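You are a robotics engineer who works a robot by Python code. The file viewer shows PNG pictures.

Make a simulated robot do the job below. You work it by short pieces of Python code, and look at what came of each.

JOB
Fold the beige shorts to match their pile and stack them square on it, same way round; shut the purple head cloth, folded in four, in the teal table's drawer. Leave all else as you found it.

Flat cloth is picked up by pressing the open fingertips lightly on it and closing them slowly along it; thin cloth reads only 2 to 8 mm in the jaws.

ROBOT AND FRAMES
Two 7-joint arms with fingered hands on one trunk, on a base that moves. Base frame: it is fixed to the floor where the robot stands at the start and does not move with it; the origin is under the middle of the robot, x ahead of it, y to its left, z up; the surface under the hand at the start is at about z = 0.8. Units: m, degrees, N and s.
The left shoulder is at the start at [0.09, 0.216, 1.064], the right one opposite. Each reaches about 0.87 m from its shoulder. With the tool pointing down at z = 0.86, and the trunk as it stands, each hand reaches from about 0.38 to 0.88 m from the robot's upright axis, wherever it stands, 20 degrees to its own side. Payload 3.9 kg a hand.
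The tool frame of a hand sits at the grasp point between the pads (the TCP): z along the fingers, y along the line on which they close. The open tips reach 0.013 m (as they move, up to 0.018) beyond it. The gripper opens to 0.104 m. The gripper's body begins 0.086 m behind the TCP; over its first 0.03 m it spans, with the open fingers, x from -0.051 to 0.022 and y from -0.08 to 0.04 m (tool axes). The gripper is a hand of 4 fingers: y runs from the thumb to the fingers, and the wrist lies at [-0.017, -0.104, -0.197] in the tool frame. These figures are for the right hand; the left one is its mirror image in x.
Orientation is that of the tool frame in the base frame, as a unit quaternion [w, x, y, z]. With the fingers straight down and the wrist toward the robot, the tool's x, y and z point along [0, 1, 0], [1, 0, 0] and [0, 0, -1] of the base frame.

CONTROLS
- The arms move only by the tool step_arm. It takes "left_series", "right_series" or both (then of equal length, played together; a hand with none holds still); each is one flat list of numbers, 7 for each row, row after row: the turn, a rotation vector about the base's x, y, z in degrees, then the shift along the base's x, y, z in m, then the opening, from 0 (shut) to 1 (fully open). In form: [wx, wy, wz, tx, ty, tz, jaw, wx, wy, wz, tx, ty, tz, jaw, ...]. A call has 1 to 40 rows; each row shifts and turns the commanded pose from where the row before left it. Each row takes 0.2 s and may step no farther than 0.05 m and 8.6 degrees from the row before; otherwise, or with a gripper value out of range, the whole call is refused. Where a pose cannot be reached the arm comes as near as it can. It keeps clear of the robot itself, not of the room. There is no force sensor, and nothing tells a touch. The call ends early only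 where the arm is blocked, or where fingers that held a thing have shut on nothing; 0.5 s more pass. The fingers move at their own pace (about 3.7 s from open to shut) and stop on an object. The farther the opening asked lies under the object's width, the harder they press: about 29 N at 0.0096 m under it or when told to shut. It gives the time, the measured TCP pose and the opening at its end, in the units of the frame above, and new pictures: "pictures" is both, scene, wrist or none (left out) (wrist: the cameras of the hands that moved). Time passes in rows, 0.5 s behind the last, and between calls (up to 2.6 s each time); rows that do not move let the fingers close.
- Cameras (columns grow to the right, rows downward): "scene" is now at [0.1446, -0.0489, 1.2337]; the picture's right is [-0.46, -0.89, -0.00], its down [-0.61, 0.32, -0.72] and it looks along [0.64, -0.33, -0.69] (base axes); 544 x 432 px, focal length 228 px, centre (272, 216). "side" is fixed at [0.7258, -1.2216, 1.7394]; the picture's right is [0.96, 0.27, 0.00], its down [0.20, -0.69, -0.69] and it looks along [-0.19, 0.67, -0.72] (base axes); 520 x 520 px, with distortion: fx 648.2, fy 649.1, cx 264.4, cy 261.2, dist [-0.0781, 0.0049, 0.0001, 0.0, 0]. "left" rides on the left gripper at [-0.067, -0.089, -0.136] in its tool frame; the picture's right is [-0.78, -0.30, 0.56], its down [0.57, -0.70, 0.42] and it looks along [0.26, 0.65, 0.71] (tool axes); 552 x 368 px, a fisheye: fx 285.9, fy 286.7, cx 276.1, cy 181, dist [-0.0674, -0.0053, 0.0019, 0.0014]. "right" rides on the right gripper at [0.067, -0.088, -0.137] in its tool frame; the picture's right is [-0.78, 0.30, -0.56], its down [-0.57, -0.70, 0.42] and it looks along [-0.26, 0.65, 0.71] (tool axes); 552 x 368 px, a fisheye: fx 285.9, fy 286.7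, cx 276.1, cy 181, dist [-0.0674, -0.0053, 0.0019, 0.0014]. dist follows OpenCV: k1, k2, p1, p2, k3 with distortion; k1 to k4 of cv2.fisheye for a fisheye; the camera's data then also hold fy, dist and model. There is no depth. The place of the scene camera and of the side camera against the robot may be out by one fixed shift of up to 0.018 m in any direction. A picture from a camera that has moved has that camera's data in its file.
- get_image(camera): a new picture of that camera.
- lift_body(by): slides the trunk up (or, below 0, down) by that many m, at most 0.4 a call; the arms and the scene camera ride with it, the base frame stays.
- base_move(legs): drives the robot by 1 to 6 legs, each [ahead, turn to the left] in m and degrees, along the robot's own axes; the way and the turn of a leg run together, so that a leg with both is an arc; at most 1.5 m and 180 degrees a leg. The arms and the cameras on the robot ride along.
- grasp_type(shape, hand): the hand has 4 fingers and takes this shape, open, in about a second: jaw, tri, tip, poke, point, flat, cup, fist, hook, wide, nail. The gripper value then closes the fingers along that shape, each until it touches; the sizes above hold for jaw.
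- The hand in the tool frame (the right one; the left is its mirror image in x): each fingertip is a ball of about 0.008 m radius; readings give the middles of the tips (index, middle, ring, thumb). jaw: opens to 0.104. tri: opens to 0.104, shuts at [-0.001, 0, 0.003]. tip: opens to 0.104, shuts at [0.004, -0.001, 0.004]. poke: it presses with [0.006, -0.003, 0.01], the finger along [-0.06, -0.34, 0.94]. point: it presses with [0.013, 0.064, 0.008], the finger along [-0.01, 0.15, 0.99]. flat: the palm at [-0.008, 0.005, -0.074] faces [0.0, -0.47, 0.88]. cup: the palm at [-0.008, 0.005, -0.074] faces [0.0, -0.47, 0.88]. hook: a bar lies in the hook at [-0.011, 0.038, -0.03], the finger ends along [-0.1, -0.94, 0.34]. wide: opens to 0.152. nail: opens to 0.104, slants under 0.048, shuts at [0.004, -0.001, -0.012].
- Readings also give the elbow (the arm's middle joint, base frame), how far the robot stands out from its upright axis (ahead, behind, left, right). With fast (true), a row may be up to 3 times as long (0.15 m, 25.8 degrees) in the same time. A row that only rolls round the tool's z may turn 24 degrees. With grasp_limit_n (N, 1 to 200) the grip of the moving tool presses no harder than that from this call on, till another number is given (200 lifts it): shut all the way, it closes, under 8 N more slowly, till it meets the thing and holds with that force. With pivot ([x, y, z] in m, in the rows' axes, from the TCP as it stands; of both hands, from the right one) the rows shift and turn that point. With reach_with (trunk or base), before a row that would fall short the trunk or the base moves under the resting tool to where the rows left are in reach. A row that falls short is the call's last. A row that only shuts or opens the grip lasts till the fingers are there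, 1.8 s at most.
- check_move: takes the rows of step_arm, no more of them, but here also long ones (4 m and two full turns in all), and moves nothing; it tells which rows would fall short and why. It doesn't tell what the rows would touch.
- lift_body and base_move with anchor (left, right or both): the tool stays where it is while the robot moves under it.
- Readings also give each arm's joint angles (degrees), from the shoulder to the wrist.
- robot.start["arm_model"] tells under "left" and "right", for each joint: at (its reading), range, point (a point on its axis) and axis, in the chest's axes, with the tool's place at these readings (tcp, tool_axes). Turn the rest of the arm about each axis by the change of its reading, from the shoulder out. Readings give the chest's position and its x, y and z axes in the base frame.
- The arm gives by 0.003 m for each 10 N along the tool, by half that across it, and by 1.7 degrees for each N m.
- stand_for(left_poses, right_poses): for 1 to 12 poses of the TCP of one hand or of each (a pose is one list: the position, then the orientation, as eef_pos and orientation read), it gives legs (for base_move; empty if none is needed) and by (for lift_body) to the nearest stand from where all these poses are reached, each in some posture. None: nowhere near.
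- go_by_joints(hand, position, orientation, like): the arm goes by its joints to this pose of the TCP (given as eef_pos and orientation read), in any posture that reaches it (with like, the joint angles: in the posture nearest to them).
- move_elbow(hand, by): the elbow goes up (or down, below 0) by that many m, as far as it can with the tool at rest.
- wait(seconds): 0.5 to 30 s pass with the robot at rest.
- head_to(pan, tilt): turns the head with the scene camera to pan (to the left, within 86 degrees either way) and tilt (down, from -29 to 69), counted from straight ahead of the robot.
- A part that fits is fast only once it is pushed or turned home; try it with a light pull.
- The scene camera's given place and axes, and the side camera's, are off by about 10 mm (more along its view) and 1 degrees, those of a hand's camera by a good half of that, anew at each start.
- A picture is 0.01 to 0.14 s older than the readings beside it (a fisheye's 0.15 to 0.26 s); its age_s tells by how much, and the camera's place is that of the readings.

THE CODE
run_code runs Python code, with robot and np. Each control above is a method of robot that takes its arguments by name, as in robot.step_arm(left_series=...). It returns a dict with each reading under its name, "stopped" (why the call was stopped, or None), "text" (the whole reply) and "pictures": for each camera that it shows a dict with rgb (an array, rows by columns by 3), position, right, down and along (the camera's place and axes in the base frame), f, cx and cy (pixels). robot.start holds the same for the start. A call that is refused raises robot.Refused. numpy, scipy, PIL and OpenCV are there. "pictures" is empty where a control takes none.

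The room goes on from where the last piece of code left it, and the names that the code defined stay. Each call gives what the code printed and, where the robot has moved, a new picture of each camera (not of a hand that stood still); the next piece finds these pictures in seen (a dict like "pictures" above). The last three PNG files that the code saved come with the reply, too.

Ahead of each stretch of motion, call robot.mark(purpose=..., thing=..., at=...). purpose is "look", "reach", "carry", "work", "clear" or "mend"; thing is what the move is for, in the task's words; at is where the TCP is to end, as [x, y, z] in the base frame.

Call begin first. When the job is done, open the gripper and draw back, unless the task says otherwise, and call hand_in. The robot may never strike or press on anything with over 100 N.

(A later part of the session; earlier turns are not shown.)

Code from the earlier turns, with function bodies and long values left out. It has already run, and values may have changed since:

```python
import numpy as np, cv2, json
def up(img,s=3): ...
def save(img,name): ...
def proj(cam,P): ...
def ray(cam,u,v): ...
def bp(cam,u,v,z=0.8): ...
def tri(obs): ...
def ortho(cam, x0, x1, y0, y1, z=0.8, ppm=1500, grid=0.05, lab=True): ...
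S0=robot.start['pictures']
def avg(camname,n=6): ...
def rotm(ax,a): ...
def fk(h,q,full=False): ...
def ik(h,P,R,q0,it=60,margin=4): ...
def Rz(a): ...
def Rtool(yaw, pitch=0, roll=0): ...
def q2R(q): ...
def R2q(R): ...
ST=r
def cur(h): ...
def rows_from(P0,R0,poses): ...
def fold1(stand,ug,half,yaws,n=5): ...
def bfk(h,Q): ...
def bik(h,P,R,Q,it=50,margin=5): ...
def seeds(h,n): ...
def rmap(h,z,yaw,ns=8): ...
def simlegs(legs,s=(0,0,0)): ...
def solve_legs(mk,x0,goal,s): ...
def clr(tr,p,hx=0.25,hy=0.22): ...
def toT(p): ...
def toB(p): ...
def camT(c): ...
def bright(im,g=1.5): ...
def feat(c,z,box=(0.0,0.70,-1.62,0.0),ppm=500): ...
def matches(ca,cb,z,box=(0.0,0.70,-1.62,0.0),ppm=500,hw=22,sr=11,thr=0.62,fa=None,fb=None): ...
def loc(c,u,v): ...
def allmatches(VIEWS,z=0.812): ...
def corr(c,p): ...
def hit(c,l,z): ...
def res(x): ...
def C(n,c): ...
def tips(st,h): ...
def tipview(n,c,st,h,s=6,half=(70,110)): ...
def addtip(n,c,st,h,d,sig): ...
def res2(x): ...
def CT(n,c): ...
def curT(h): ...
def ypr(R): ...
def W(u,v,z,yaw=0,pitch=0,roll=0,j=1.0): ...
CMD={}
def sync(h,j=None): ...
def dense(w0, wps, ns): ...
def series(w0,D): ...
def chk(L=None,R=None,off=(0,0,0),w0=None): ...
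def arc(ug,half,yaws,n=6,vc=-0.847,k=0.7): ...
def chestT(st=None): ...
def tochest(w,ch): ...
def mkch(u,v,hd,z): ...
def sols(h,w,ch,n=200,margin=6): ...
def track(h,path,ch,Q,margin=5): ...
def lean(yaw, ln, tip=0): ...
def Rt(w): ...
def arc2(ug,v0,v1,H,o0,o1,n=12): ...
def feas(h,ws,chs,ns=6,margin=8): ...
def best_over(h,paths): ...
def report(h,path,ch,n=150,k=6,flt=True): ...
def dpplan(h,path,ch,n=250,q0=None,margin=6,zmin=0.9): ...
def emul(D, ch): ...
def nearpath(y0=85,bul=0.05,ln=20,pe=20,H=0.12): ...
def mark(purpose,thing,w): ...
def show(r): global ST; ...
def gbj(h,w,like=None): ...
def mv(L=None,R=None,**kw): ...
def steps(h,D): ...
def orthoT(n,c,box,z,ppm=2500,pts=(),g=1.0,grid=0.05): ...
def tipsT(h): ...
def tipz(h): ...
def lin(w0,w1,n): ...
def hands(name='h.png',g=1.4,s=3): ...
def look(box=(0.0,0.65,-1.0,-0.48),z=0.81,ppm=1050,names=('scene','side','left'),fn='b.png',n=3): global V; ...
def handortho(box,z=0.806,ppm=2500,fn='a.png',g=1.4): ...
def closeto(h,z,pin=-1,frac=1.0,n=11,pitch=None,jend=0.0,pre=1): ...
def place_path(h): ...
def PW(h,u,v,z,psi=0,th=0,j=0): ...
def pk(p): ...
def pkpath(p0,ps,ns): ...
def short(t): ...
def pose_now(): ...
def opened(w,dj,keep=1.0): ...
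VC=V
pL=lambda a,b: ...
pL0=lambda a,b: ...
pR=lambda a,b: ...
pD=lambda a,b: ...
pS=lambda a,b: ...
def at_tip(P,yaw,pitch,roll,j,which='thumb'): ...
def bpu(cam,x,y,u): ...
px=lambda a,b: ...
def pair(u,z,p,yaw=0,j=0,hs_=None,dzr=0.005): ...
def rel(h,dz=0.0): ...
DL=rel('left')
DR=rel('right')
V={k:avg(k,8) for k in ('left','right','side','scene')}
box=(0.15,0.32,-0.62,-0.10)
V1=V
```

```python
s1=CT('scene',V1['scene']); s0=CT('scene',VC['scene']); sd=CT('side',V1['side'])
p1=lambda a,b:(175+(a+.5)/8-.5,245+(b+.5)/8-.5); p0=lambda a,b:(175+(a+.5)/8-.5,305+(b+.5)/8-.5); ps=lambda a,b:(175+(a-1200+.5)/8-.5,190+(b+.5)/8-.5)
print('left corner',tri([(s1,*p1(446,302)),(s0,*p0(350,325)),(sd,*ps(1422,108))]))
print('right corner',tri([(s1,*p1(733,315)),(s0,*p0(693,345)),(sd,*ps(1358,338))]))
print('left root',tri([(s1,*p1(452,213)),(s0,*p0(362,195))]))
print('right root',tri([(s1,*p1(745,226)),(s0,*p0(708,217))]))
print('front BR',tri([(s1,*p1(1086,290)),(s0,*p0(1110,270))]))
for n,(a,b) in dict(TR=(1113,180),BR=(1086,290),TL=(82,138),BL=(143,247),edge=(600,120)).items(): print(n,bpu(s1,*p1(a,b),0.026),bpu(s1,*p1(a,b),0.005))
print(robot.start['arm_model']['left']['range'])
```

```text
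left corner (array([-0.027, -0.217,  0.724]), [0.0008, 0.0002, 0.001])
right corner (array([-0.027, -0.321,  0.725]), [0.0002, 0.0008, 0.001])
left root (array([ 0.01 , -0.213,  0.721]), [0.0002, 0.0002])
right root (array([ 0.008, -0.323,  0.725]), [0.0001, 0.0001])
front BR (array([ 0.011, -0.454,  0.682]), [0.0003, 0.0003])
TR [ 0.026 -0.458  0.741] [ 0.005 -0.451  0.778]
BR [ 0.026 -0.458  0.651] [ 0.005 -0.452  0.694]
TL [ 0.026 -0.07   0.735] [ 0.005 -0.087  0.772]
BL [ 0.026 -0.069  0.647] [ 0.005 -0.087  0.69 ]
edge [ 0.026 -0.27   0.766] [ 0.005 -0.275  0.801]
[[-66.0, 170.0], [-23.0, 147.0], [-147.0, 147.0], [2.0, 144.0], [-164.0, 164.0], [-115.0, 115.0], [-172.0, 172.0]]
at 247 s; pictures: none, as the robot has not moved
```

```python
def track(h,D,q0=None,ch=None):
    ch=chestT() if ch is None else ch; q=np.array(ST[h+'_joint angles'] if q0 is None else q0,float); out=[]
    for w in D:
        P,R=tochest(np.asarray(w,float),ch); q,e=ik(h,P,R,q); out.append(np.r_[q,e*1000])
    return np.array(out)
bar=np.array([-0.030,-0.278,0.722])
for p in (25,35,45):
    wg=W(0,0,0,0,p,0,0.3); wg[:3]=bar+Rt(wg)[:,2]*0.008
    wa=wg.copy(); wa[:3]-=Rt(wg)[:,2]*0.05
    wm=W(0.02,-0.24,0.89,0,p*0.6,0,0.4)
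    D=dense(CMD['left'],[wm,wa,wg],[7,7,4]); wp=wg.copy(); wp[0]-=0.27
    D=np.vstack([D,lin(wg,wp,9)])
    print(p,steps('left',D),short(chk(D))[:600]); print(track('left',D)[[6,13,17,20,23,26]].round(0))
```

```text
25 (np.float64(2.0), np.float64(0.038)) every row is in reach
[[  5.  33. -40. 134. -12. -81.  52.   0.]
 [-12.  34. -54. 118. -51. -57.  79.   0.]
 [ -9.  31. -54. 107. -53. -52.  85.   0.]
 [-20.  36. -58. 114. -66. -55.  92.   0.]
 [-29.  42. -64. 117. -79. -59. 101.   0.]
 [-36.  46. -70. 115. -92. -65. 111.   0.]]
35 (np.float64(3.0), np.float64(0.037)) left hand would fall short: row 27 (row 27: the arm would meet the robot's body; short by 0.012 m and 0.0 degrees; no clear posture rea
[[   1.   33.  -41.  134.  -20.  -74.   54.    0.]
 [ -16.   33.  -53.  112.  -71.  -52.   94.    0.]
 [ -11.   31.  -53.  101.  -73.  -49.  100.    0.]
 [ -21.   36.  -58.  108.  -83.  -54.  107.    0.]
 [ -29.   41.  -63.  110.  -94.  -61.  114.    0.]
 [ -36.   44.  -70.  108. -104.  -69.  120.    0.]]
45 (np.float64(4.0), np.float64(0.037)) left hand would fall short: row 27 (row 27: the arm would meet the robot's body; short by 0.017 m and 0.0 degrees; no clear posture rea
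[[  -3.   33.  -42.  133.  -29.  -66.   57.    0.]
 [ -17.   33.  -52.  105.  -91.  -52.  111.    0.]
 [ -11.   30.  -52.   95.  -91.  -50.  116.    0.]
 [ -20.   35.  -57.  101.  -98.  -57.  120.    0.]
 [ -28.   39.  -62.  103. -106.  -65.  124.    0.]
 [ -35.   41.  -68.  101. -114.  -75.  128.    0.]]
at 247 s; pictures: scene, side
```

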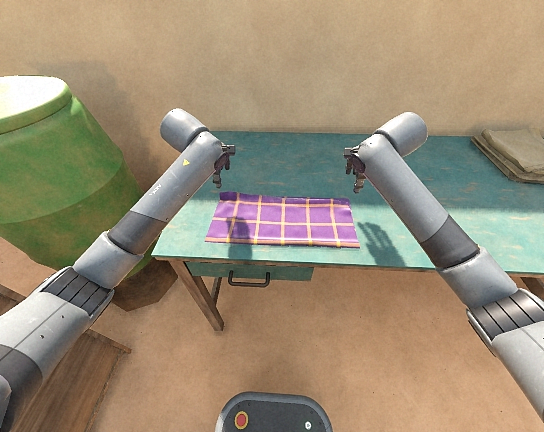

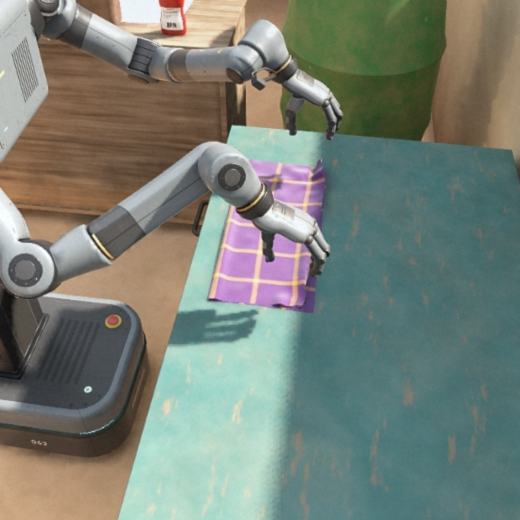

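```python
for h,sg in(('left',-1),('right',1)):
  for u in (0.085,0.20):
    for yaw in (90,75,60):
        w=W(u,-0.362,0.812,sg*yaw,0,0,0.42); wa=w.copy(); wa[2]=0.9
        D=dense(CMD[h],[wa,w],[14,4]); t=track(h,D)
        print(h,u,yaw,t[-1].round(0),t[:,7].max().round(1), short(chk(D,None) if h=='left' else chk(None,D))[:90])
```

```text
left 0.085 90 [ 39.  25. -38.  91.  69. -76. -42.   0.] 0.4 every row is in reach
left 0.085 75 [ 35.  26. -38.  97.  58. -71. -25.   0.] 0.5 every row is in reach
left 0.085 60 [ 31.  26. -40. 102.  46. -69.  -8.   0.] 0.5 every row is in reach
left 0.2 90 [ 62.  12. -35.  43.  77. -74. -64.   0.] 0.4 every row is in reach
left 0.2 75 [ 54.  16. -36.  59.  68. -68. -43.   0.] 0.4 every row is in reach
left 0.2 60 [ 49.  17. -37.  69.  56. -63. -22.   0.] 0.5 every row is in reach
right 0.085 90 [ 39.  26. -38.  91.  70. -76. -43.   0.] 0.4 every row is in reach
right 0.085 75 [ 35.  27. -39.  97.  59. -71. -26.   0.] 0.5 every row is in reach
right 0.085 60 [ 31.  27. -40. 102.  47. -68.  -8.   0.] 0.4 every row is in reach
right 0.2 90 [ 62.  12. -35.  44.  77. -74. -64.   0.] 0.4 every row is in reach
right 0.2 75 [ 54.  16. -36.  60.  68. -68. -43.   0.] 0.5 every row is in reach
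right 0.2 60 [ 49.  18. -38.  70.  57. -63. -22.   0.] 0.5 every row is in reach
at 247 s; pictures: scene, side
```

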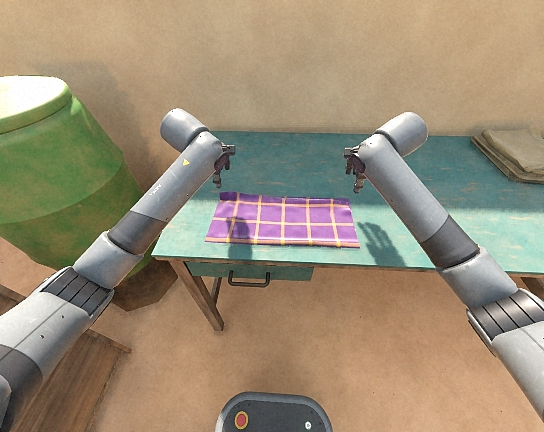

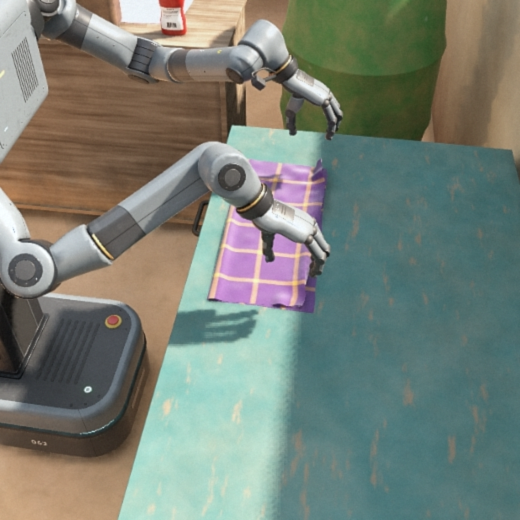

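```python
p=27
wg=W(0,0,0,0,p,0,0.27); wg[:3]=bar+Rt(wg)[:,2]*0.008
wa=wg.copy(); wa[:3]-=Rt(wg)[:,2]*0.045
wm=W(0.02,-0.245,0.875,0,p*0.6,0,0.38)
D=dense(CMD['left'],[wm,W(-0.045,-0.272,0.795,0,25,0,0.28),wa],[7,4,3]); print(wg,wa,steps('left',D),short(chk(D)))
print(D[:,[0,2]].round(3).tolist())
mark('reach',"teal table's drawer handle",wg)
r=mv(D,None,pictures='both'); print(tipsT('left'))
Lc=avg('left',3); lc=CT('left',Lc); Sc=avg('scene',3)
im=up(bright(Lc['rgb'],1.3),3).copy()
for P in [(-0.030,-0.23,0.724),(-0.030,-0.269,0.724),(-0.030,-0.31,0.724),(0.009,-0.323,0.724),(0.009,-0.214,0.724)]:
    x,y=np.ravel(proj(lc,np.array(P)))[:2]; cv2.circle(im,(int(x*3+1),int(y*3+1)),6,(255,0,0),2)
save(im,'a.png')
```

```text
[-0.026 -0.278  0.715  0.    27.     0.     0.27 ] [-0.047 -0.278  0.755  0.    27.     0.     0.27 ] (np.float64(2.6), np.float64(0.036)) every row is in reach
[[0.179, 0.915], [0.147, 0.912], [0.117, 0.907], [0.09, 0.9], [0.064, 0.893], [0.041, 0.884], [0.02, 0.875], [-0.001, 0.86], [-0.022, 0.838], [-0.038, 0.815], [-0.045, 0.795], [-0.046, 0.78], [-0.047, 0.766], [-0.047, 0.755]]
t 250.5 stopped None chestT [-0.47  -0.359  1.159] hd -0.1
left [-0.0483, -0.2771, 0.7555] [-0.3 26.9  0.2] open 0.0279 q [-12.2, 33.9, -54.4, 116.3, -55.0, -55.5, 82.1] el [-0.448  0.004  0.909]
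right [0.2129, -0.5613, 0.9226] [ 0.1  1.9 -0.2] open 0.0627 q [37.2, 32.4, -24.5, 94.9, 24.7, -80.3, 34.2] el [-0.196 -0.704  0.983]
[[-0.027 -0.286  0.762]
 [-0.027 -0.266  0.762]
 [-0.028 -0.246  0.764]
 [-0.067 -0.277  0.743]]
at 251 s; pictures: scene, left, side, a.png
```

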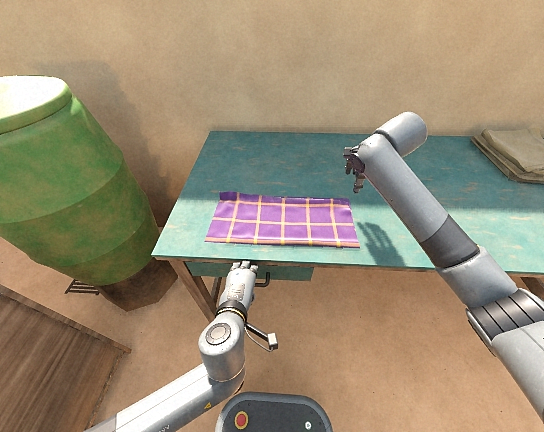

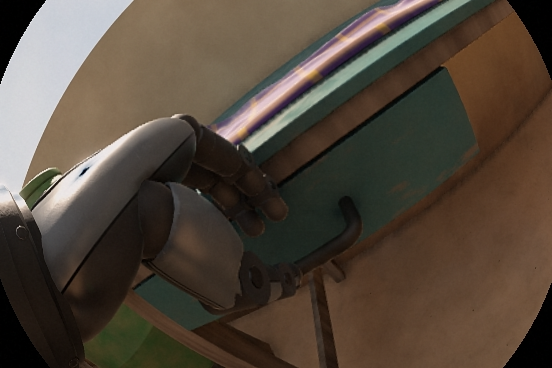

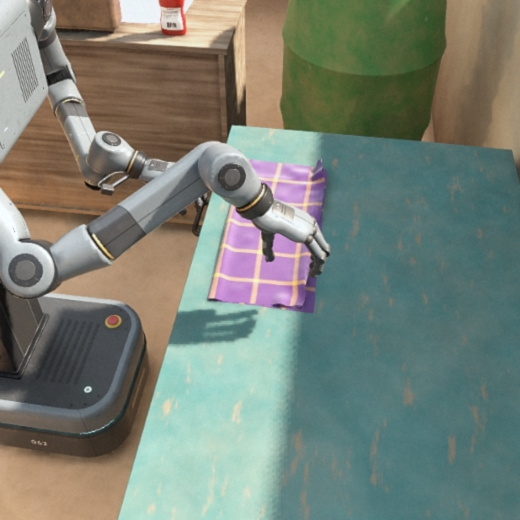

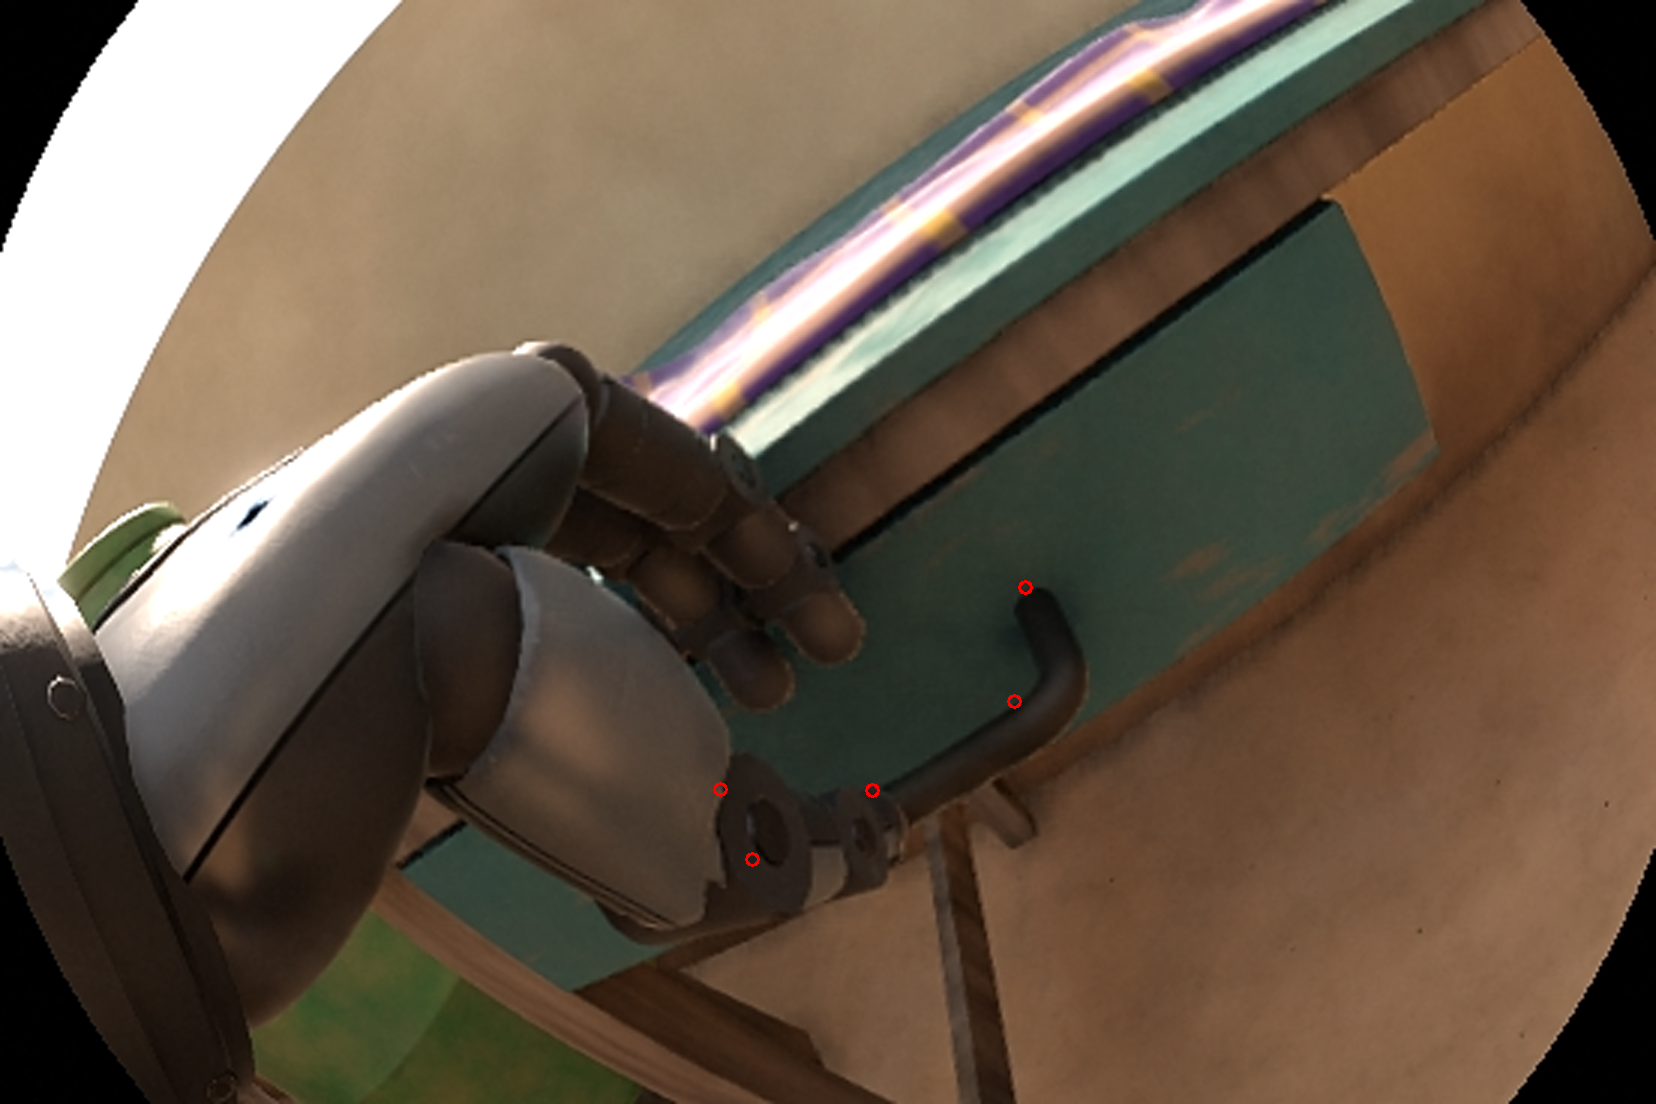

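```python
bar=np.array([-0.034,-0.278,0.718])
wg=W(0,0,0,0,p,0,0.27); wg[:3]=bar+Rt(wg)[:,2]*0.009
wc=wg.copy(); wc[6]=0.0
D=np.vstack([dense(CMD['left'],[wg],[5]),[wc]])
r=mv(D,None,pictures='wrist'); print(wg,tipsT('left'))
save(up(bright(avg('left',3)['rgb'][120:368,170:420],1.8),4),'a.png')
```

```text
t 253.9 stopped None chestT [-0.469 -0.358  1.16 ] hd -0.1
left [-0.0312, -0.2773, 0.7066] [-0.3 27.   0.1] open 0.0 q [-9.3, 31.8, -54.4, 105.2, -58.6, -50.9, 90.1] el [-0.433 -0.004  0.902]
right [0.2135, -0.5612, 0.9225] [ 0.1  1.9 -0.3] open 0.0627 q [37.2, 32.5, -24.5, 94.9, 24.8, -80.3, 34.2] el [-0.196 -0.704  0.984]
[-0.03  -0.278  0.71   0.    27.     0.     0.27 ] [[-0.025 -0.284  0.707]
 [-0.029 -0.266  0.704]
 [-0.027 -0.248  0.709]
 [-0.034 -0.278  0.703]]
at 254 s; pictures: scene, left, side, a.png
```

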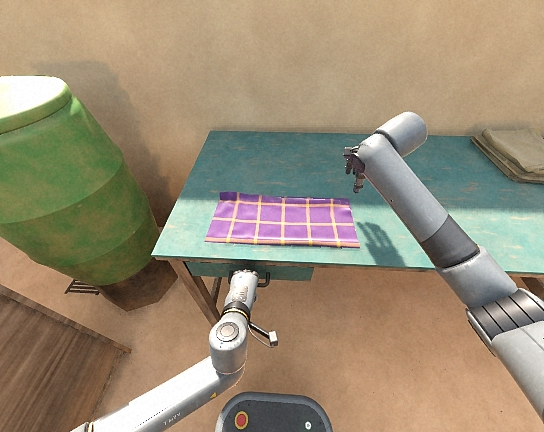

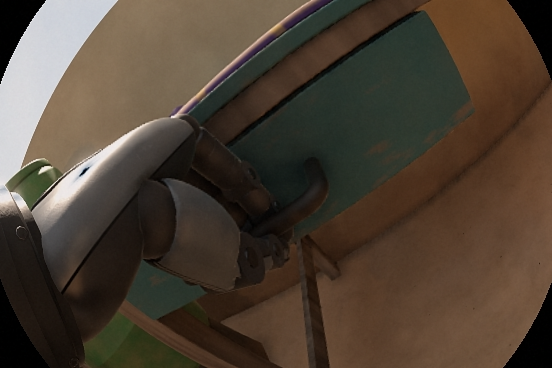

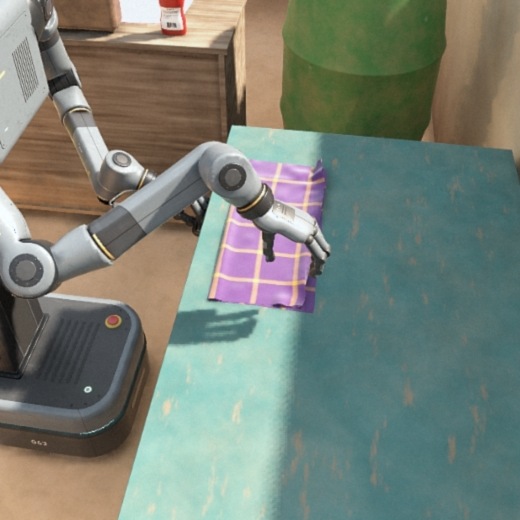

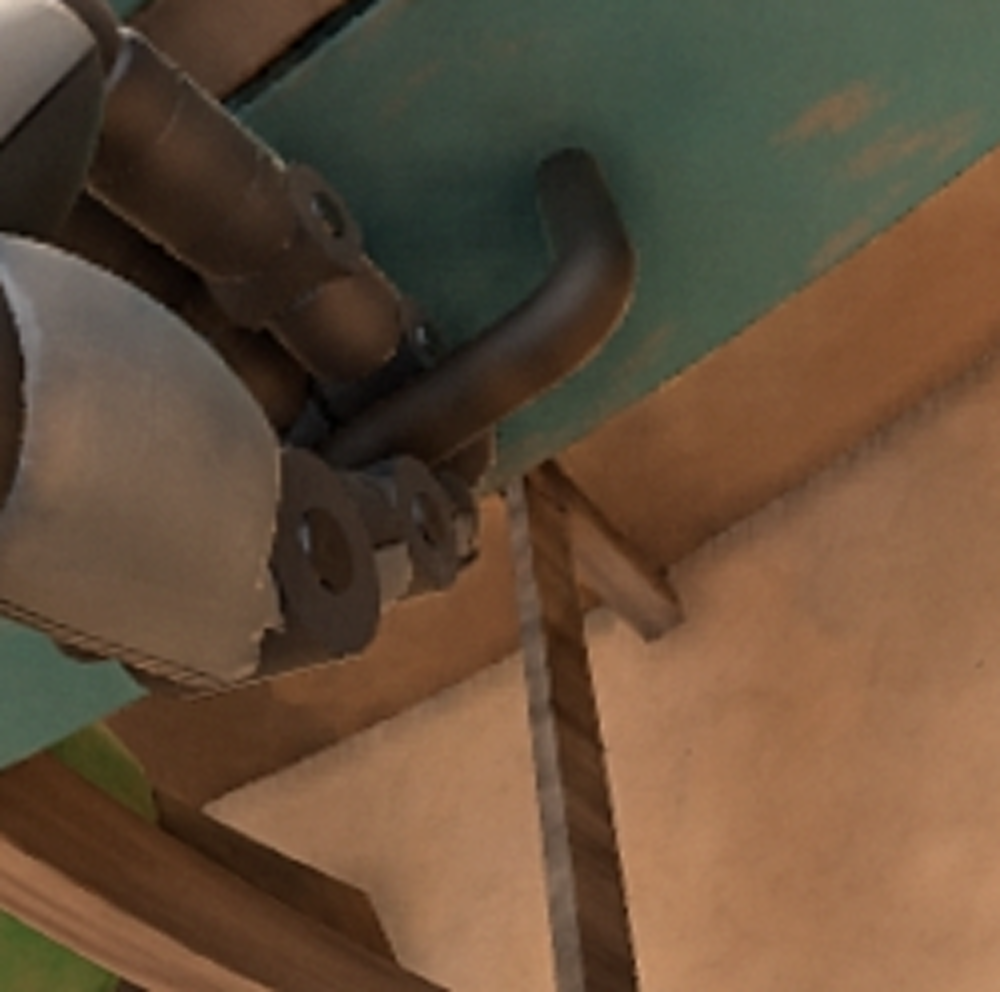

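```python
w0=CMD['left'].copy(); w1=w0.copy(); w1[0]-=0.004; w1[2]=0.707; w2=w1.copy(); w2[0]=w0[0]-0.15
mark('work',"teal table's drawer, pull it open",W(-0.29,-0.278,0.707))
r=mv(dense(w0,[w1,w2],[1,10]),None,pictures='both'); print(w2,tipsT('left'))
V={k:avg(k,3) for k in ('left','side','scene')}
save(np.hstack([up(bright(V['scene']['rgb'][220:380,160:360],1.3),5),up(bright(V['side']['rgb'][130:290,100:260],1.3),5)]),'a.png')
```

```text
t 256.5 stopped None chestT [-0.47  -0.359  1.16 ] hd -0.1
left [-0.1791, -0.2779, 0.707] [-0.6 27.4  0. ] open 0.0 q [-25.6, 40.6, -62.6, 113.5, -79.3, -57.3, 103.2] el [-0.516  0.026  0.945]
right [0.2131, -0.5615, 0.9227] [ 0.1  1.9 -0.2] open 0.0627 q [37.2, 32.5, -24.5, 94.9, 24.8, -80.3, 34.2] el [-0.196 -0.704  0.983]
[-0.18  -0.278  0.707  0.    27.     0.     0.   ] [[-0.173 -0.284  0.707]
 [-0.177 -0.267  0.704]
 [-0.174 -0.249  0.709]
 [-0.182 -0.278  0.704]]
at 257 s; pictures: scene, left, side, a.png
```

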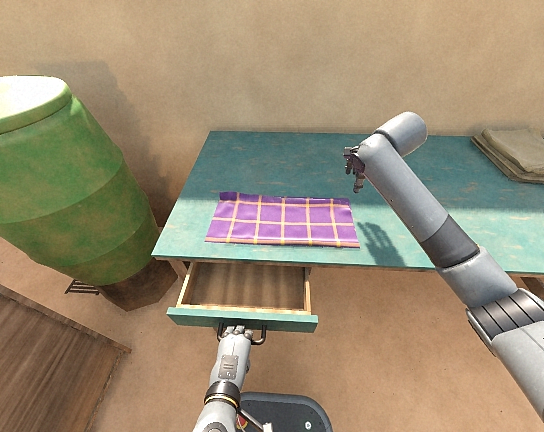

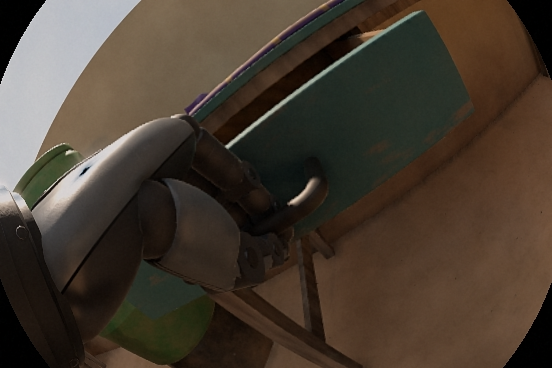

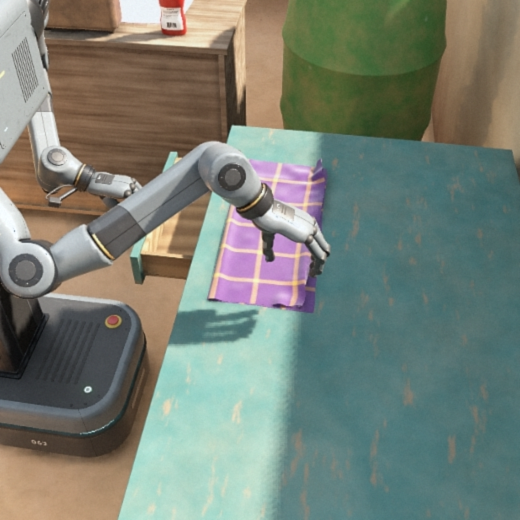

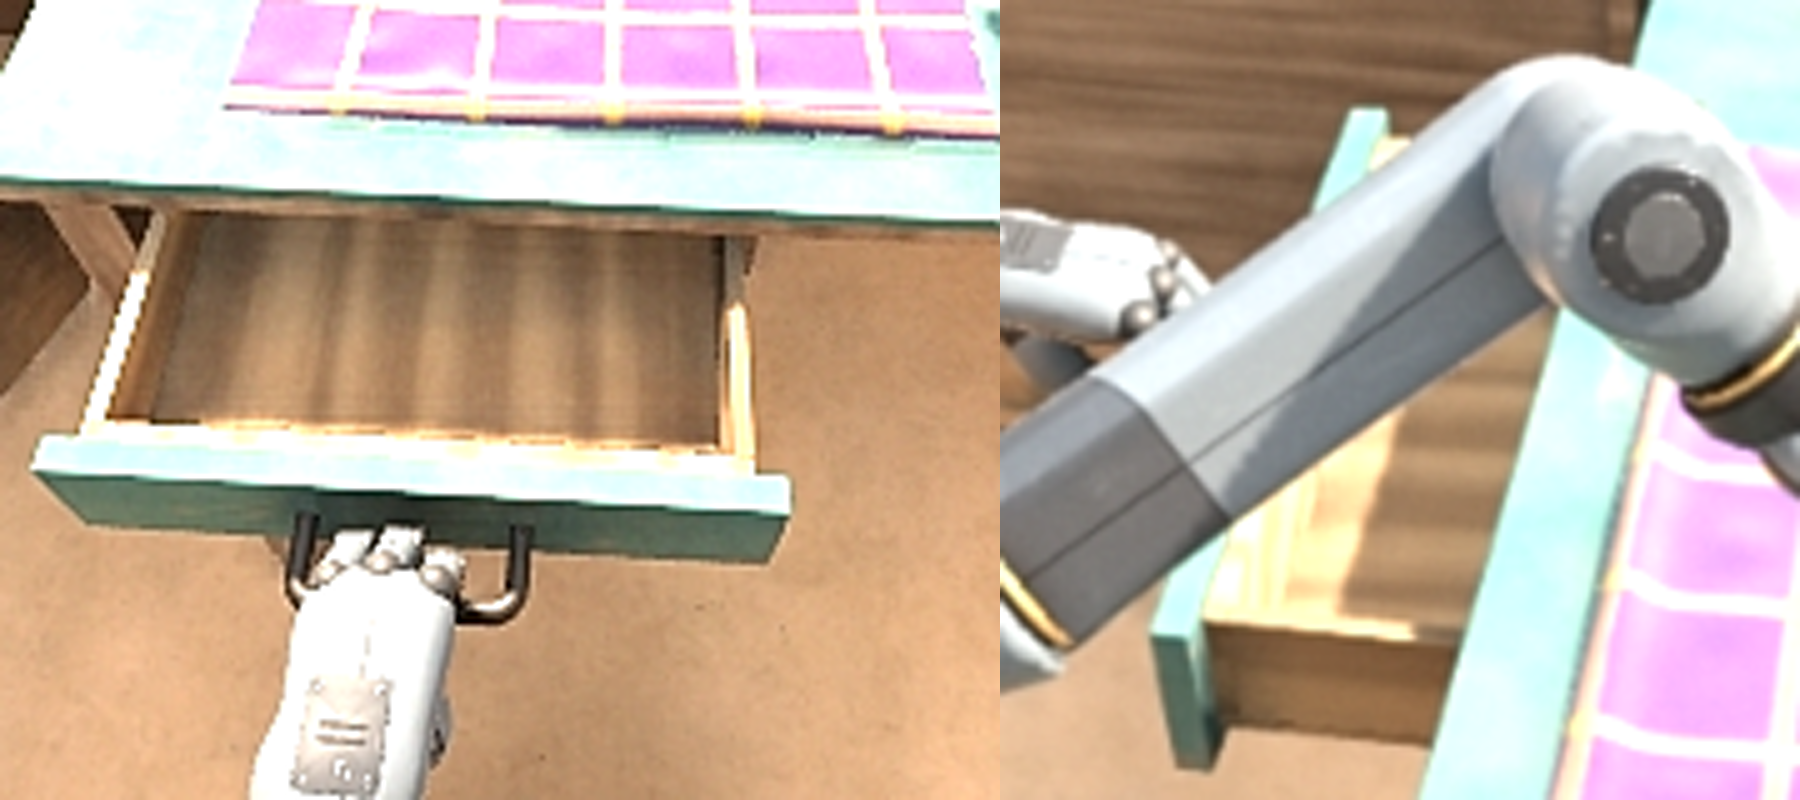

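```python
for k,(ut,n) in enumerate([(-0.245,7),(-0.300,7)]):
    w1=CMD['left'].copy(); w1[0]=ut
    D=lin(CMD['left'],w1,n); t=short(chk(D)); print(t)
    if 'every row' not in t: break
    r=mv(D,None,pictures='none',grasp_limit_n=12)
    lag=curT('left')[0]-w1[:3]; print('lag',lag)
    if lag[0]>0.003 or r['stopped']: break
V={k:avg(k,3) for k in ('left','side','scene')}
save(np.hstack([up(V['scene']['rgb'][240:420,150:350],5),up(V['side']['rgb'][130:310,60:240],5)]),'a.png')
```

```text
every row is in reach
t 258.4 stopped None chestT [-0.47  -0.359  1.16 ] hd -0.1
left [-0.2439, -0.278, 0.7076] [-0.1 27.1  0. ] open 0.0 q [-31.6, 43.6, -66.8, 113.9, -88.0, -61.7, 109.1] el [-0.543  0.033  0.967]
right [0.2133, -0.5613, 0.9225] [ 0.1  1.9 -0.2] open 0.0627 q [37.2, 32.4, -24.5, 94.9, 24.8, -80.3, 34.2] el [-0.196 -0.704  0.983]
lag [0.001 0.    0.001]
every row is in reach
t 261.3 stopped None chestT [-0.47  -0.359  1.16 ] hd -0.1
left [-0.2989, -0.2782, 0.7076] [-0.3 27.2 -0.2] open 0.0 q [-64.4, 28.2, -40.6, 113.4, -126.6, -37.4, 128.3] el [-0.668 -0.062  1.044]
right [0.2132, -0.5613, 0.9225] [ 0.1  1.9 -0.2] open 0.0627 q [37.2, 32.4, -24.5, 94.8, 24.7, -80.3, 34.2] el [-0.197 -0.704  0.984]
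lag [ 0.001 -0.     0.001]
at 261 s; pictures: scene, left, side, a.png
```

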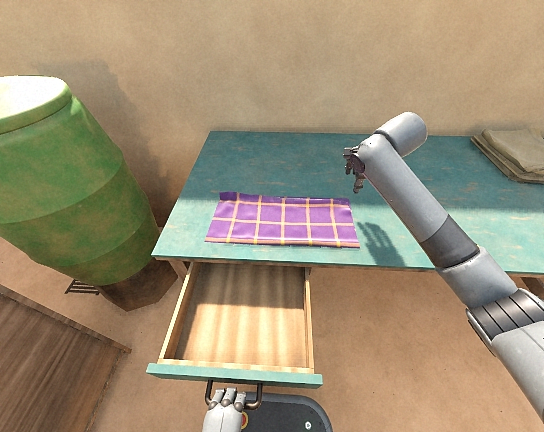

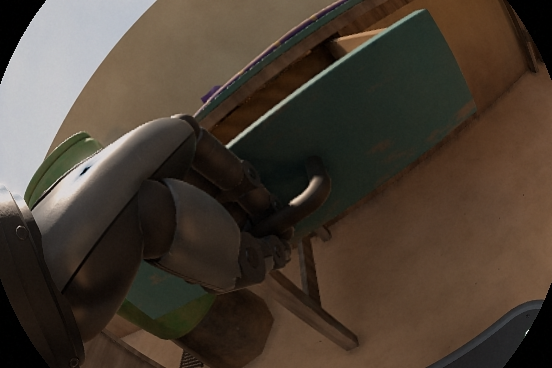

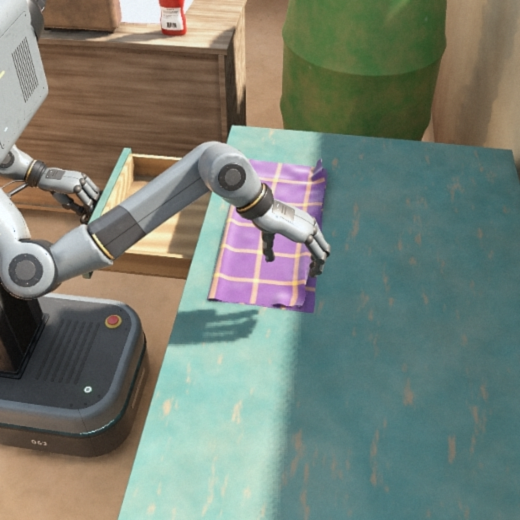

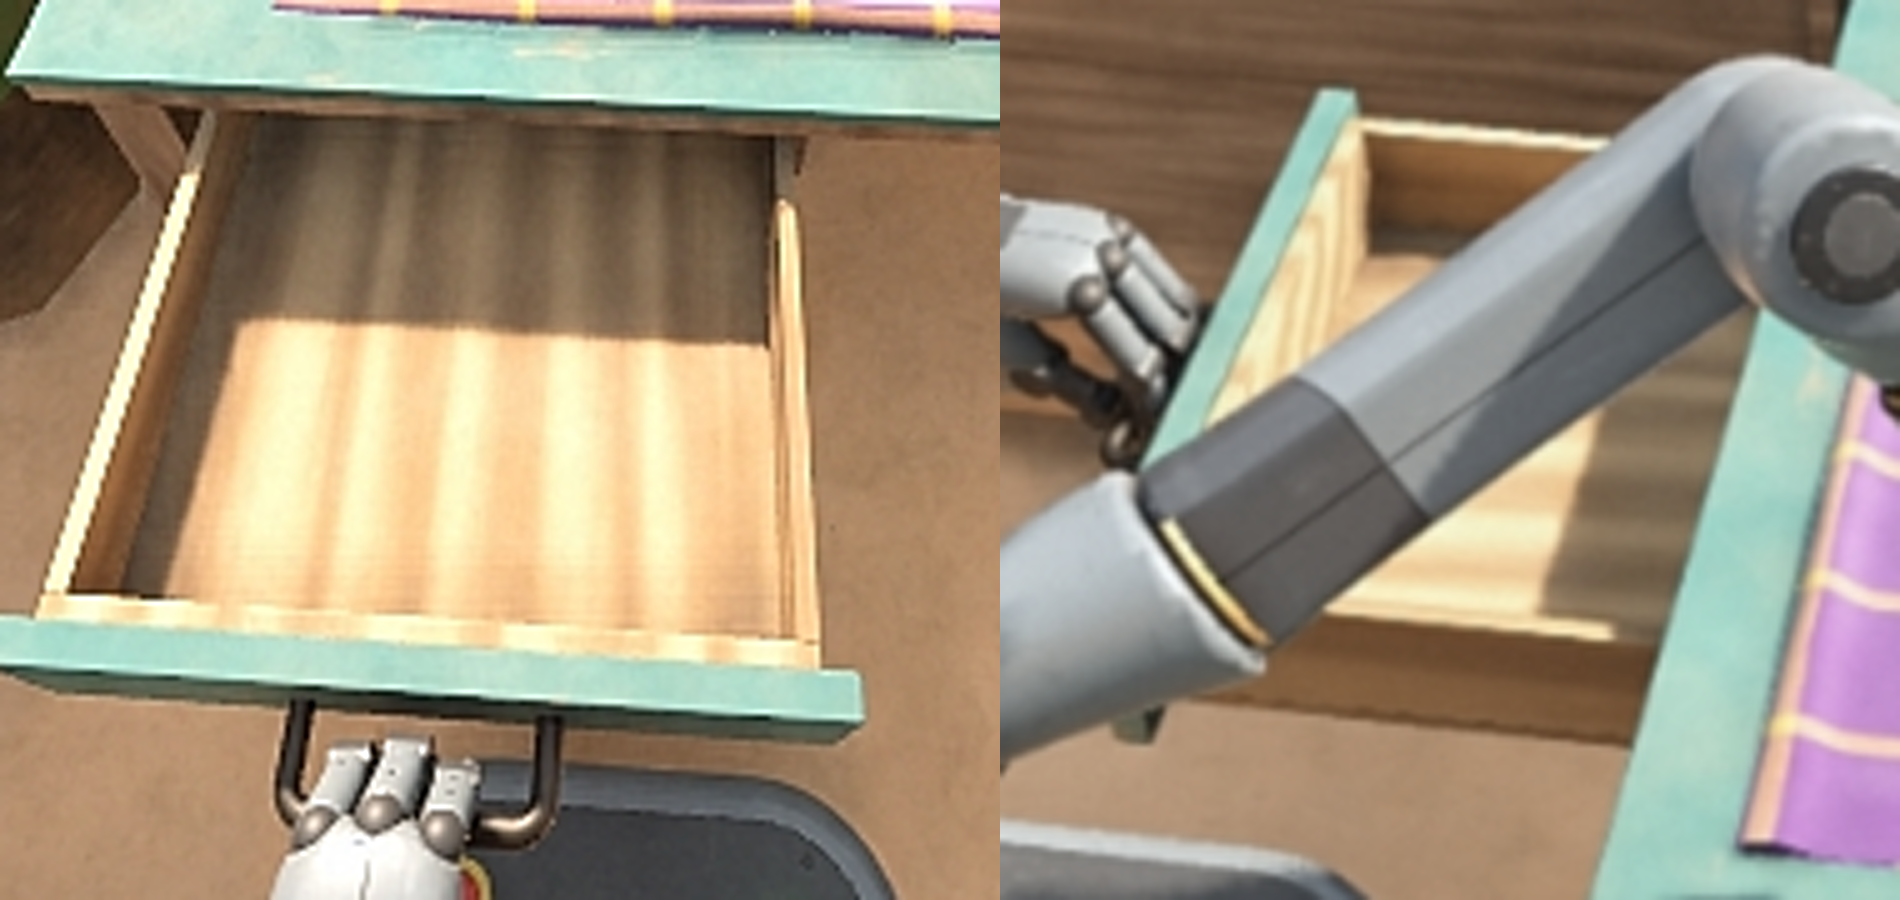

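```python
V2=V
sc=CT('scene',V['scene']); sd=CT('side',V['side'])
q1=lambda a,b:(150+(a+.5)/5-.5,240+(b+.5)/5-.5); q2=lambda a,b:(60+(a-1000+.5)/5-.5,130+(b+.5)/5-.5)
print('inner top FL',tri([(sc,*q1(70,593)),(sd,*q2(1364,135))]))
print('panel top back L',tri([(sc,*q1(-12,614)),(sd,*q2(1353,90))]))
print('floor FL by side on v plane')
def bpv(cam,x,y,v):
    d=ray(cam,x,y); t=(v-cam['position'][1])/d[1]; return cam['position']+t*d
P,_=tri([(sc,*q1(70,593)),(sd,*q2(1364,135))])
print(bpv(sd,*q2(1368,228),P[1]), bpv(sc,*q1(122,594),P[1]), bpv(sc,*q1(250,120),P[1]))
print('inner top FR',bp(sc,*q1(793,640),P[2]),'right wall far',bp(sc,*q1(778,140),P[2]))
print('outer bottom right', bpv(sd,*q2(1500,730),-0.438))
```

```text
inner top FL (array([-0.227, -0.109,  0.758]), [0.0008, 0.0008])
panel top back L (array([-0.239, -0.08 ,  0.764]), [0.0006, 0.0006])
floor FL by side on v plane
[-0.233 -0.109  0.699] [-0.218 -0.109  0.696] [ 0.033 -0.109  0.716]
inner top FR [-0.227 -0.427  0.758] right wall far [ 0.013 -0.431  0.758]
outer bottom right [-0.081 -0.438  0.697]
at 261 s; pictures: none, as the robot has not moved
```

```python
w0=CMD['left'].copy(); barnow=w0[:3]-Rt(w0)[:,2]*0.013
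for pp,yy in ((27,0),(20,0),(15,0),(20,-8)):
    w1=W(0,0,0,yy,pp,0,0); w1[:3]=barnow+np.array([-0.03,0,0])+Rt(w1)[:,2]*0.013
    w2=w1.copy(); w2[6]=0.27
    w3=w2.copy(); w3[:3]-=Rt(w2)[:,2]*0.035
    w4=W(-0.30,-0.25,0.81,-15,8,0,0.35); w5=W(-0.15,-0.25,0.87,-50,0,0,0.42); w6=W(0.07,-0.345,0.86,-90,0,0,0.42)
    D=np.vstack([lin(w0,w1,5),[w2],dense(w2,[w3,w4,w5,w6],[3,4,7,8])])
    print(pp,yy,steps('left',D),short(chk(D))[:500])
```

```text
27 0 (np.float64(8.1), np.float64(0.035)) left hand would fall short: row 1, 2, 3, 4, 5, 7, 8, 9, 13, 14, 15, 16, 17, 18 (row 1: the arm would meet the robot's body; short by 0.
20 0 (np.float64(6.3), np.float64(0.035)) left hand would fall short: row 1, 2, 3, 4, 5, 7, 8, 9, 14, 15, 16, 17, 18 (row 1: the arm would meet the robot's body; short by 0.006 
15 0 (np.float64(5.4), np.float64(0.035)) left hand would fall short: row 1, 2, 3, 4, 5, 7, 8, 9, 15, 16, 17, 18, 19, 20 (row 1: the arm would meet the robot's body; short by 0.
20 -8 (np.float64(5.9), np.float64(0.035)) left hand would fall short: row 7, 8, 9, 13, 14, 15, 16, 17, 18, 19, 20 (row 7: the arm would meet the robot's body; short by 0.01 m an
at 261 s; pictures: scene, side
```

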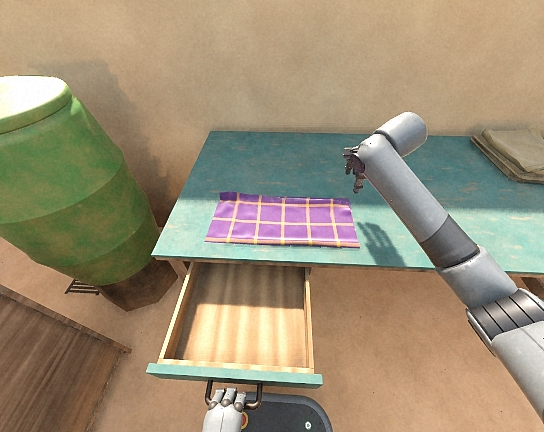

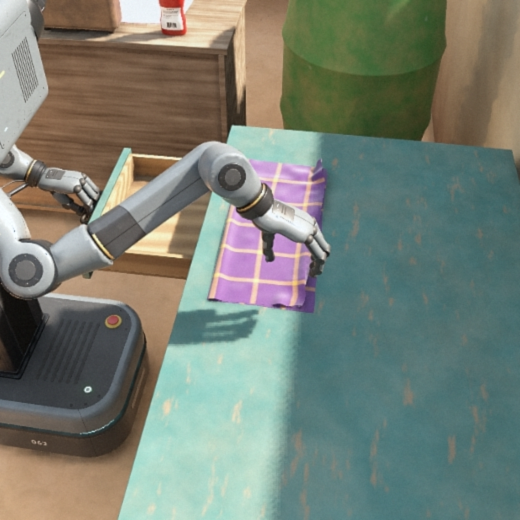

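```python
ch2=mkch(-0.50,-0.359,-0.1,1.16)
for yaw in (90,80,70):
  for roll in (0,10):
    w=W(0.195,-0.362,0.818,yaw,0,roll,0.42); wa=w.copy(); wa[2]=0.95
    D=emul(dense(CMD['right']+np.r_[-0.03,0,0,0,0,0,0],[wa,w],[14,4]),ch2)
    print(yaw,roll,Rt(w)[:,2].round(2),track('right',D)[-1].round(0),short(chk(None,D))[:100])
w0=CMD['left'].copy()
w2=w0.copy(); w2[6]=0.27
for name,wps,ns in [
 ('a',[W(-0.303,-0.275,0.745,-8,20,0,0.3),W(-0.30,-0.22,0.80,-20,10,0,0.35),W(-0.15,-0.17,0.86,-45,0,0,0.42),W(0.10,-0.345,0.86,-90,0,0,0.42)],[3,4,7,10]),
 ('b',[W(-0.305,-0.275,0.745,-8,22,0,0.3),W(-0.295,-0.25,0.80,-25,10,0,0.35),W(-0.17,-0.22,0.83,-55,0,0,0.42),W(0.10,-0.345,0.86,-90,0,0,0.42)],[3,4,7,10]),
 ('c',[W(-0.305,-0.275,0.745,-8,22,0,0.3),W(-0.295,-0.26,0.795,-20,10,0,0.35),W(-0.15,-0.27,0.81,-45,0,0,0.42),W(0.0,-0.32,0.86,-70,0,0,0.42),W(0.10,-0.345,0.86,-90,0,0,0.42)],[3,4,6,6,5])]:
    D=np.vstack([[w2],dense(w2,wps,ns)]); print(name,steps('left',D),chk(D)[:400]); print(track('left',D)[::3].round(0))
```

```text
90 0 [ 0.  0. -1.] [ 75.   7. -44.  21.  91. -71. -75.   6.] right hand would fall short: row 18 (row 18: the arm is stretched; short by 0.03 m and 0.0 degrees; 
90 10 [-0.17  0.   -0.98] [ 78.   5. -43.  12.  93. -76. -74.  32.] right hand would fall short: row 11, 12, 13, 14, 15, 16, 17, 18 (row 11: the arm is stretched; short
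80 0 [ 0.  0. -1.] [ 64.  11. -34.  39.  74. -69. -58.   0.] every row is in reach
80 10 [-0.17  0.03 -0.98] [ 71.  11. -45.  29.  91. -71. -58.  18.] right hand would fall short: row 15, 16, 17, 18 (row 15: the arm is stretched; short by 0.006 m and 
70 0 [ 0.  0. -1.] [ 58.  14. -35.  52.  67. -66. -42.   0.] every row is in reach
70 10 [-0.16  0.06 -0.98] [ 74.   8. -40.  21.  87. -68. -54.   2.] every row is in reach
a (np.float64(5.0), np.float64(0.041)) left hand would fall short: row 8, 9, 10, 11, 12, 13, 14, 15, 16, 17, 18, 19, 20, 21, 22 (row 8: joint 1, 4 at its end (1 is at the shoulder); short by 0.01 m and 2.0 degrees; another posture of the arm reaches the last pose; with reach_with the robot looks for a place from which the rows are in reach)
[[ -62.   30.  -43.  113. -122.  -41.  125.    0.]
 [ -62.   42.  -47.  126. -102.  -36.  105.    0.]
 [ -62.   62.  -45.  140.  -81.  -36.   93.    7.]
 [ -62.   85.  -24.  140.  -84.  -25.  122.   48.]
 [ -62.  111.    4.  140.  -53.  -12.  122.   44.]
 [ -37.  125.    2.  134.  -67.    5.  153.    0.]
 [ -62.  136.   27.  124.   -7.    7.   90.    0.]
 [ -62.  143.   34.  124.   33.    7.   48.   52.]
 [ -62.  143.   52.  126.  115.   -4.  -35.  145.]]
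b (np.float64(5.7), np.float64(0.039)) left hand would fall short: row 7, 8, 9, 11, 12, 13, 14, 15 (row 7: the arm would meet the robot's body; short by 0.012 m and 4.0 degrees; another posture of the arm reaches the last pose; with reach_with the robot looks for a place from which the rows are in reach)
[[ -62.   30.  -43.  113. -122.  -41.  125.    0.]
 [ -62.   42.  -47.  125. -107.  -37.  110.    0.]
 [ -62.   56.  -46.  140.  -79.  -32.   83.    7.]
 [ -62.   67.  -29.  140.  -76.  -14.   92.   44.]
 [ -37.   59.   -3.  140. -116.   48.  156.   27.]
 [ -15.   62.  -10.  135. -112.   58.  156.    0.]
 [   7.   56.  -20.  120. -105.   66.  145.    0.]
 [  27.   44.  -29.   99. -102.   73.  134.    0.]
 [  47.   29.  -35.   69.  -99.   77.  118.    0.]]
c (np.float64(4.8), np.float64(0.03)) left hand would fall short: row 7, 8, 9, 10, 11, 12, 13, 14, 15, 16, 17, 18, 19, 20, 21, 22, 23, 24 (row 7: the arm would meet the robot's body; short by 0.01 m and 3.0 degrees; another posture of the arm reaches the last pose; with reach_with the robot looks for a place from which the rows are in reach)
[[ -62.   30.  -43.  113. -122.  -41.  125.    0.]
 [ -62.   42.  -47.  125. -107.  -37.  110.    0.]
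 [ -62.   53.  -49.  140.  -78.  -35.   80.    1.]
 [ -60.   46.  -46.  140.  -61.  -28.   55.   38.]
 [  83.   74. -143.  140.  -33.  -37.  114.   30.]
 [ 101.   69. -143.  137.  -11.  -24.  100.    0.]
 [ 109.   61. -139.  122.   -3.   -2.   96.    0.]
 [ 106.   52. -133.  103.   -1.   16.   90.    0.]
 [ 101.   42. -130.   81.    0.   35.   83.    0.]]
at 261 s; pictures: scene, side
```

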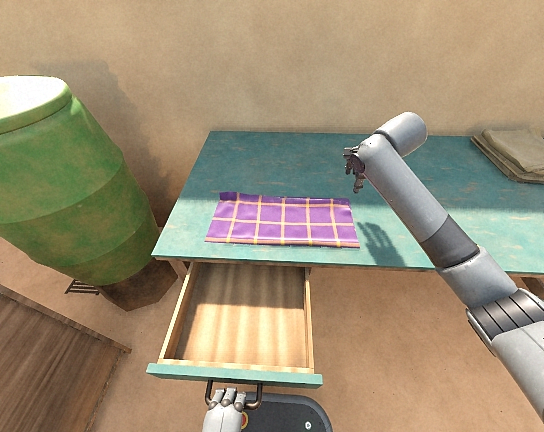

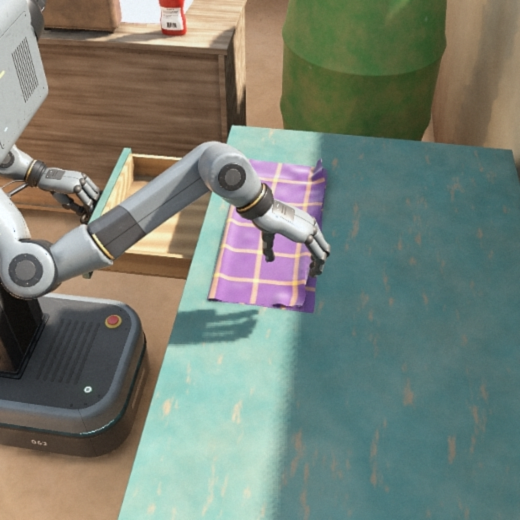

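```python
import itertools
w0=CMD['left'].copy(); w2=w0.copy(); w2[6]=0.3
res=[]
for pp,yy,vv in itertools.product((30,42),(-12,-25),(-0.26,-0.21)):
    wps=[W(-0.308,-0.275,0.742,yy*0.4,27+(pp-27)*0.3,0,0.3),W(-0.298,vv,0.793,yy,pp,0,0.3),W(-0.20,vv,0.805,yy,pp-8,0,0.35),W(-0.06,-0.27,0.845,-35,5,0,0.42),W(0.08,-0.345,0.86,-85,0,0,0.42)]
    D=np.vstack([[w2],dense(w2,wps,[3,4,4,6,8])]); t=chk(D); print(pp,yy,vv,steps('left',D),t[:170])
```

```text
30 -12 -0.26 (np.float64(7.5), np.float64(0.031)) left hand would fall short: row 2, 13, 14, 15, 16, 17, 18, 19, 20, 21, 22, 23, 24, 25, 26 (row 2: the arm would meet the robot's body; short by 0.011 m and 1.0 degrees; a
30 -12 -0.21 (np.float64(7.5), np.float64(0.031)) left hand would fall short: row 2, 15, 16, 17 (row 2: the arm would meet the robot's body; short by 0.011 m and 1.0 degrees; another posture of the arm reaches the last p
30 -25 -0.26 (np.float64(8.7), np.float64(0.031)) left hand would fall short: row 14, 15, 16, 17, 18, 19, 20, 21 (row 14: joint 4 at its end (1 is at the shoulder); short by 0.02 m and 3.0 degrees; another posture of the
30 -25 -0.21 (np.float64(8.7), np.float64(0.031)) left hand would fall short: row 14, 15, 16, 17, 18, 19, 20 (row 14: joint 4 at its end (1 is at the shoulder); short by 0.016 m and 2.0 degrees; another posture of the ar
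42 -12 -0.26 (np.float64(7.7), np.float64(0.031)) left hand would fall short: row 2, 3 (row 2: the arm would meet the robot's body; short by 0.012 m and 2.0 degrees; another posture of the arm reaches the last pose; with
42 -12 -0.21 (np.float64(7.7), np.float64(0.031)) left hand would fall short: row 2, 3 (row 2: the arm would meet the robot's body; short by 0.012 m and 2.0 degrees; another posture of the arm reaches the last pose; with
42 -25 -0.26 (np.float64(8.7), np.float64(0.031)) every row is in reach
42 -25 -0.21 (np.float64(8.7), np.float64(0.031)) left hand would fall short: row 16 (row 16: joint 4 at its end (1 is at the shoulder); short by 0.028 m and 6.0 degrees; another posture of the arm reaches the last pose;
at 261 s; pictures: scene, side
```

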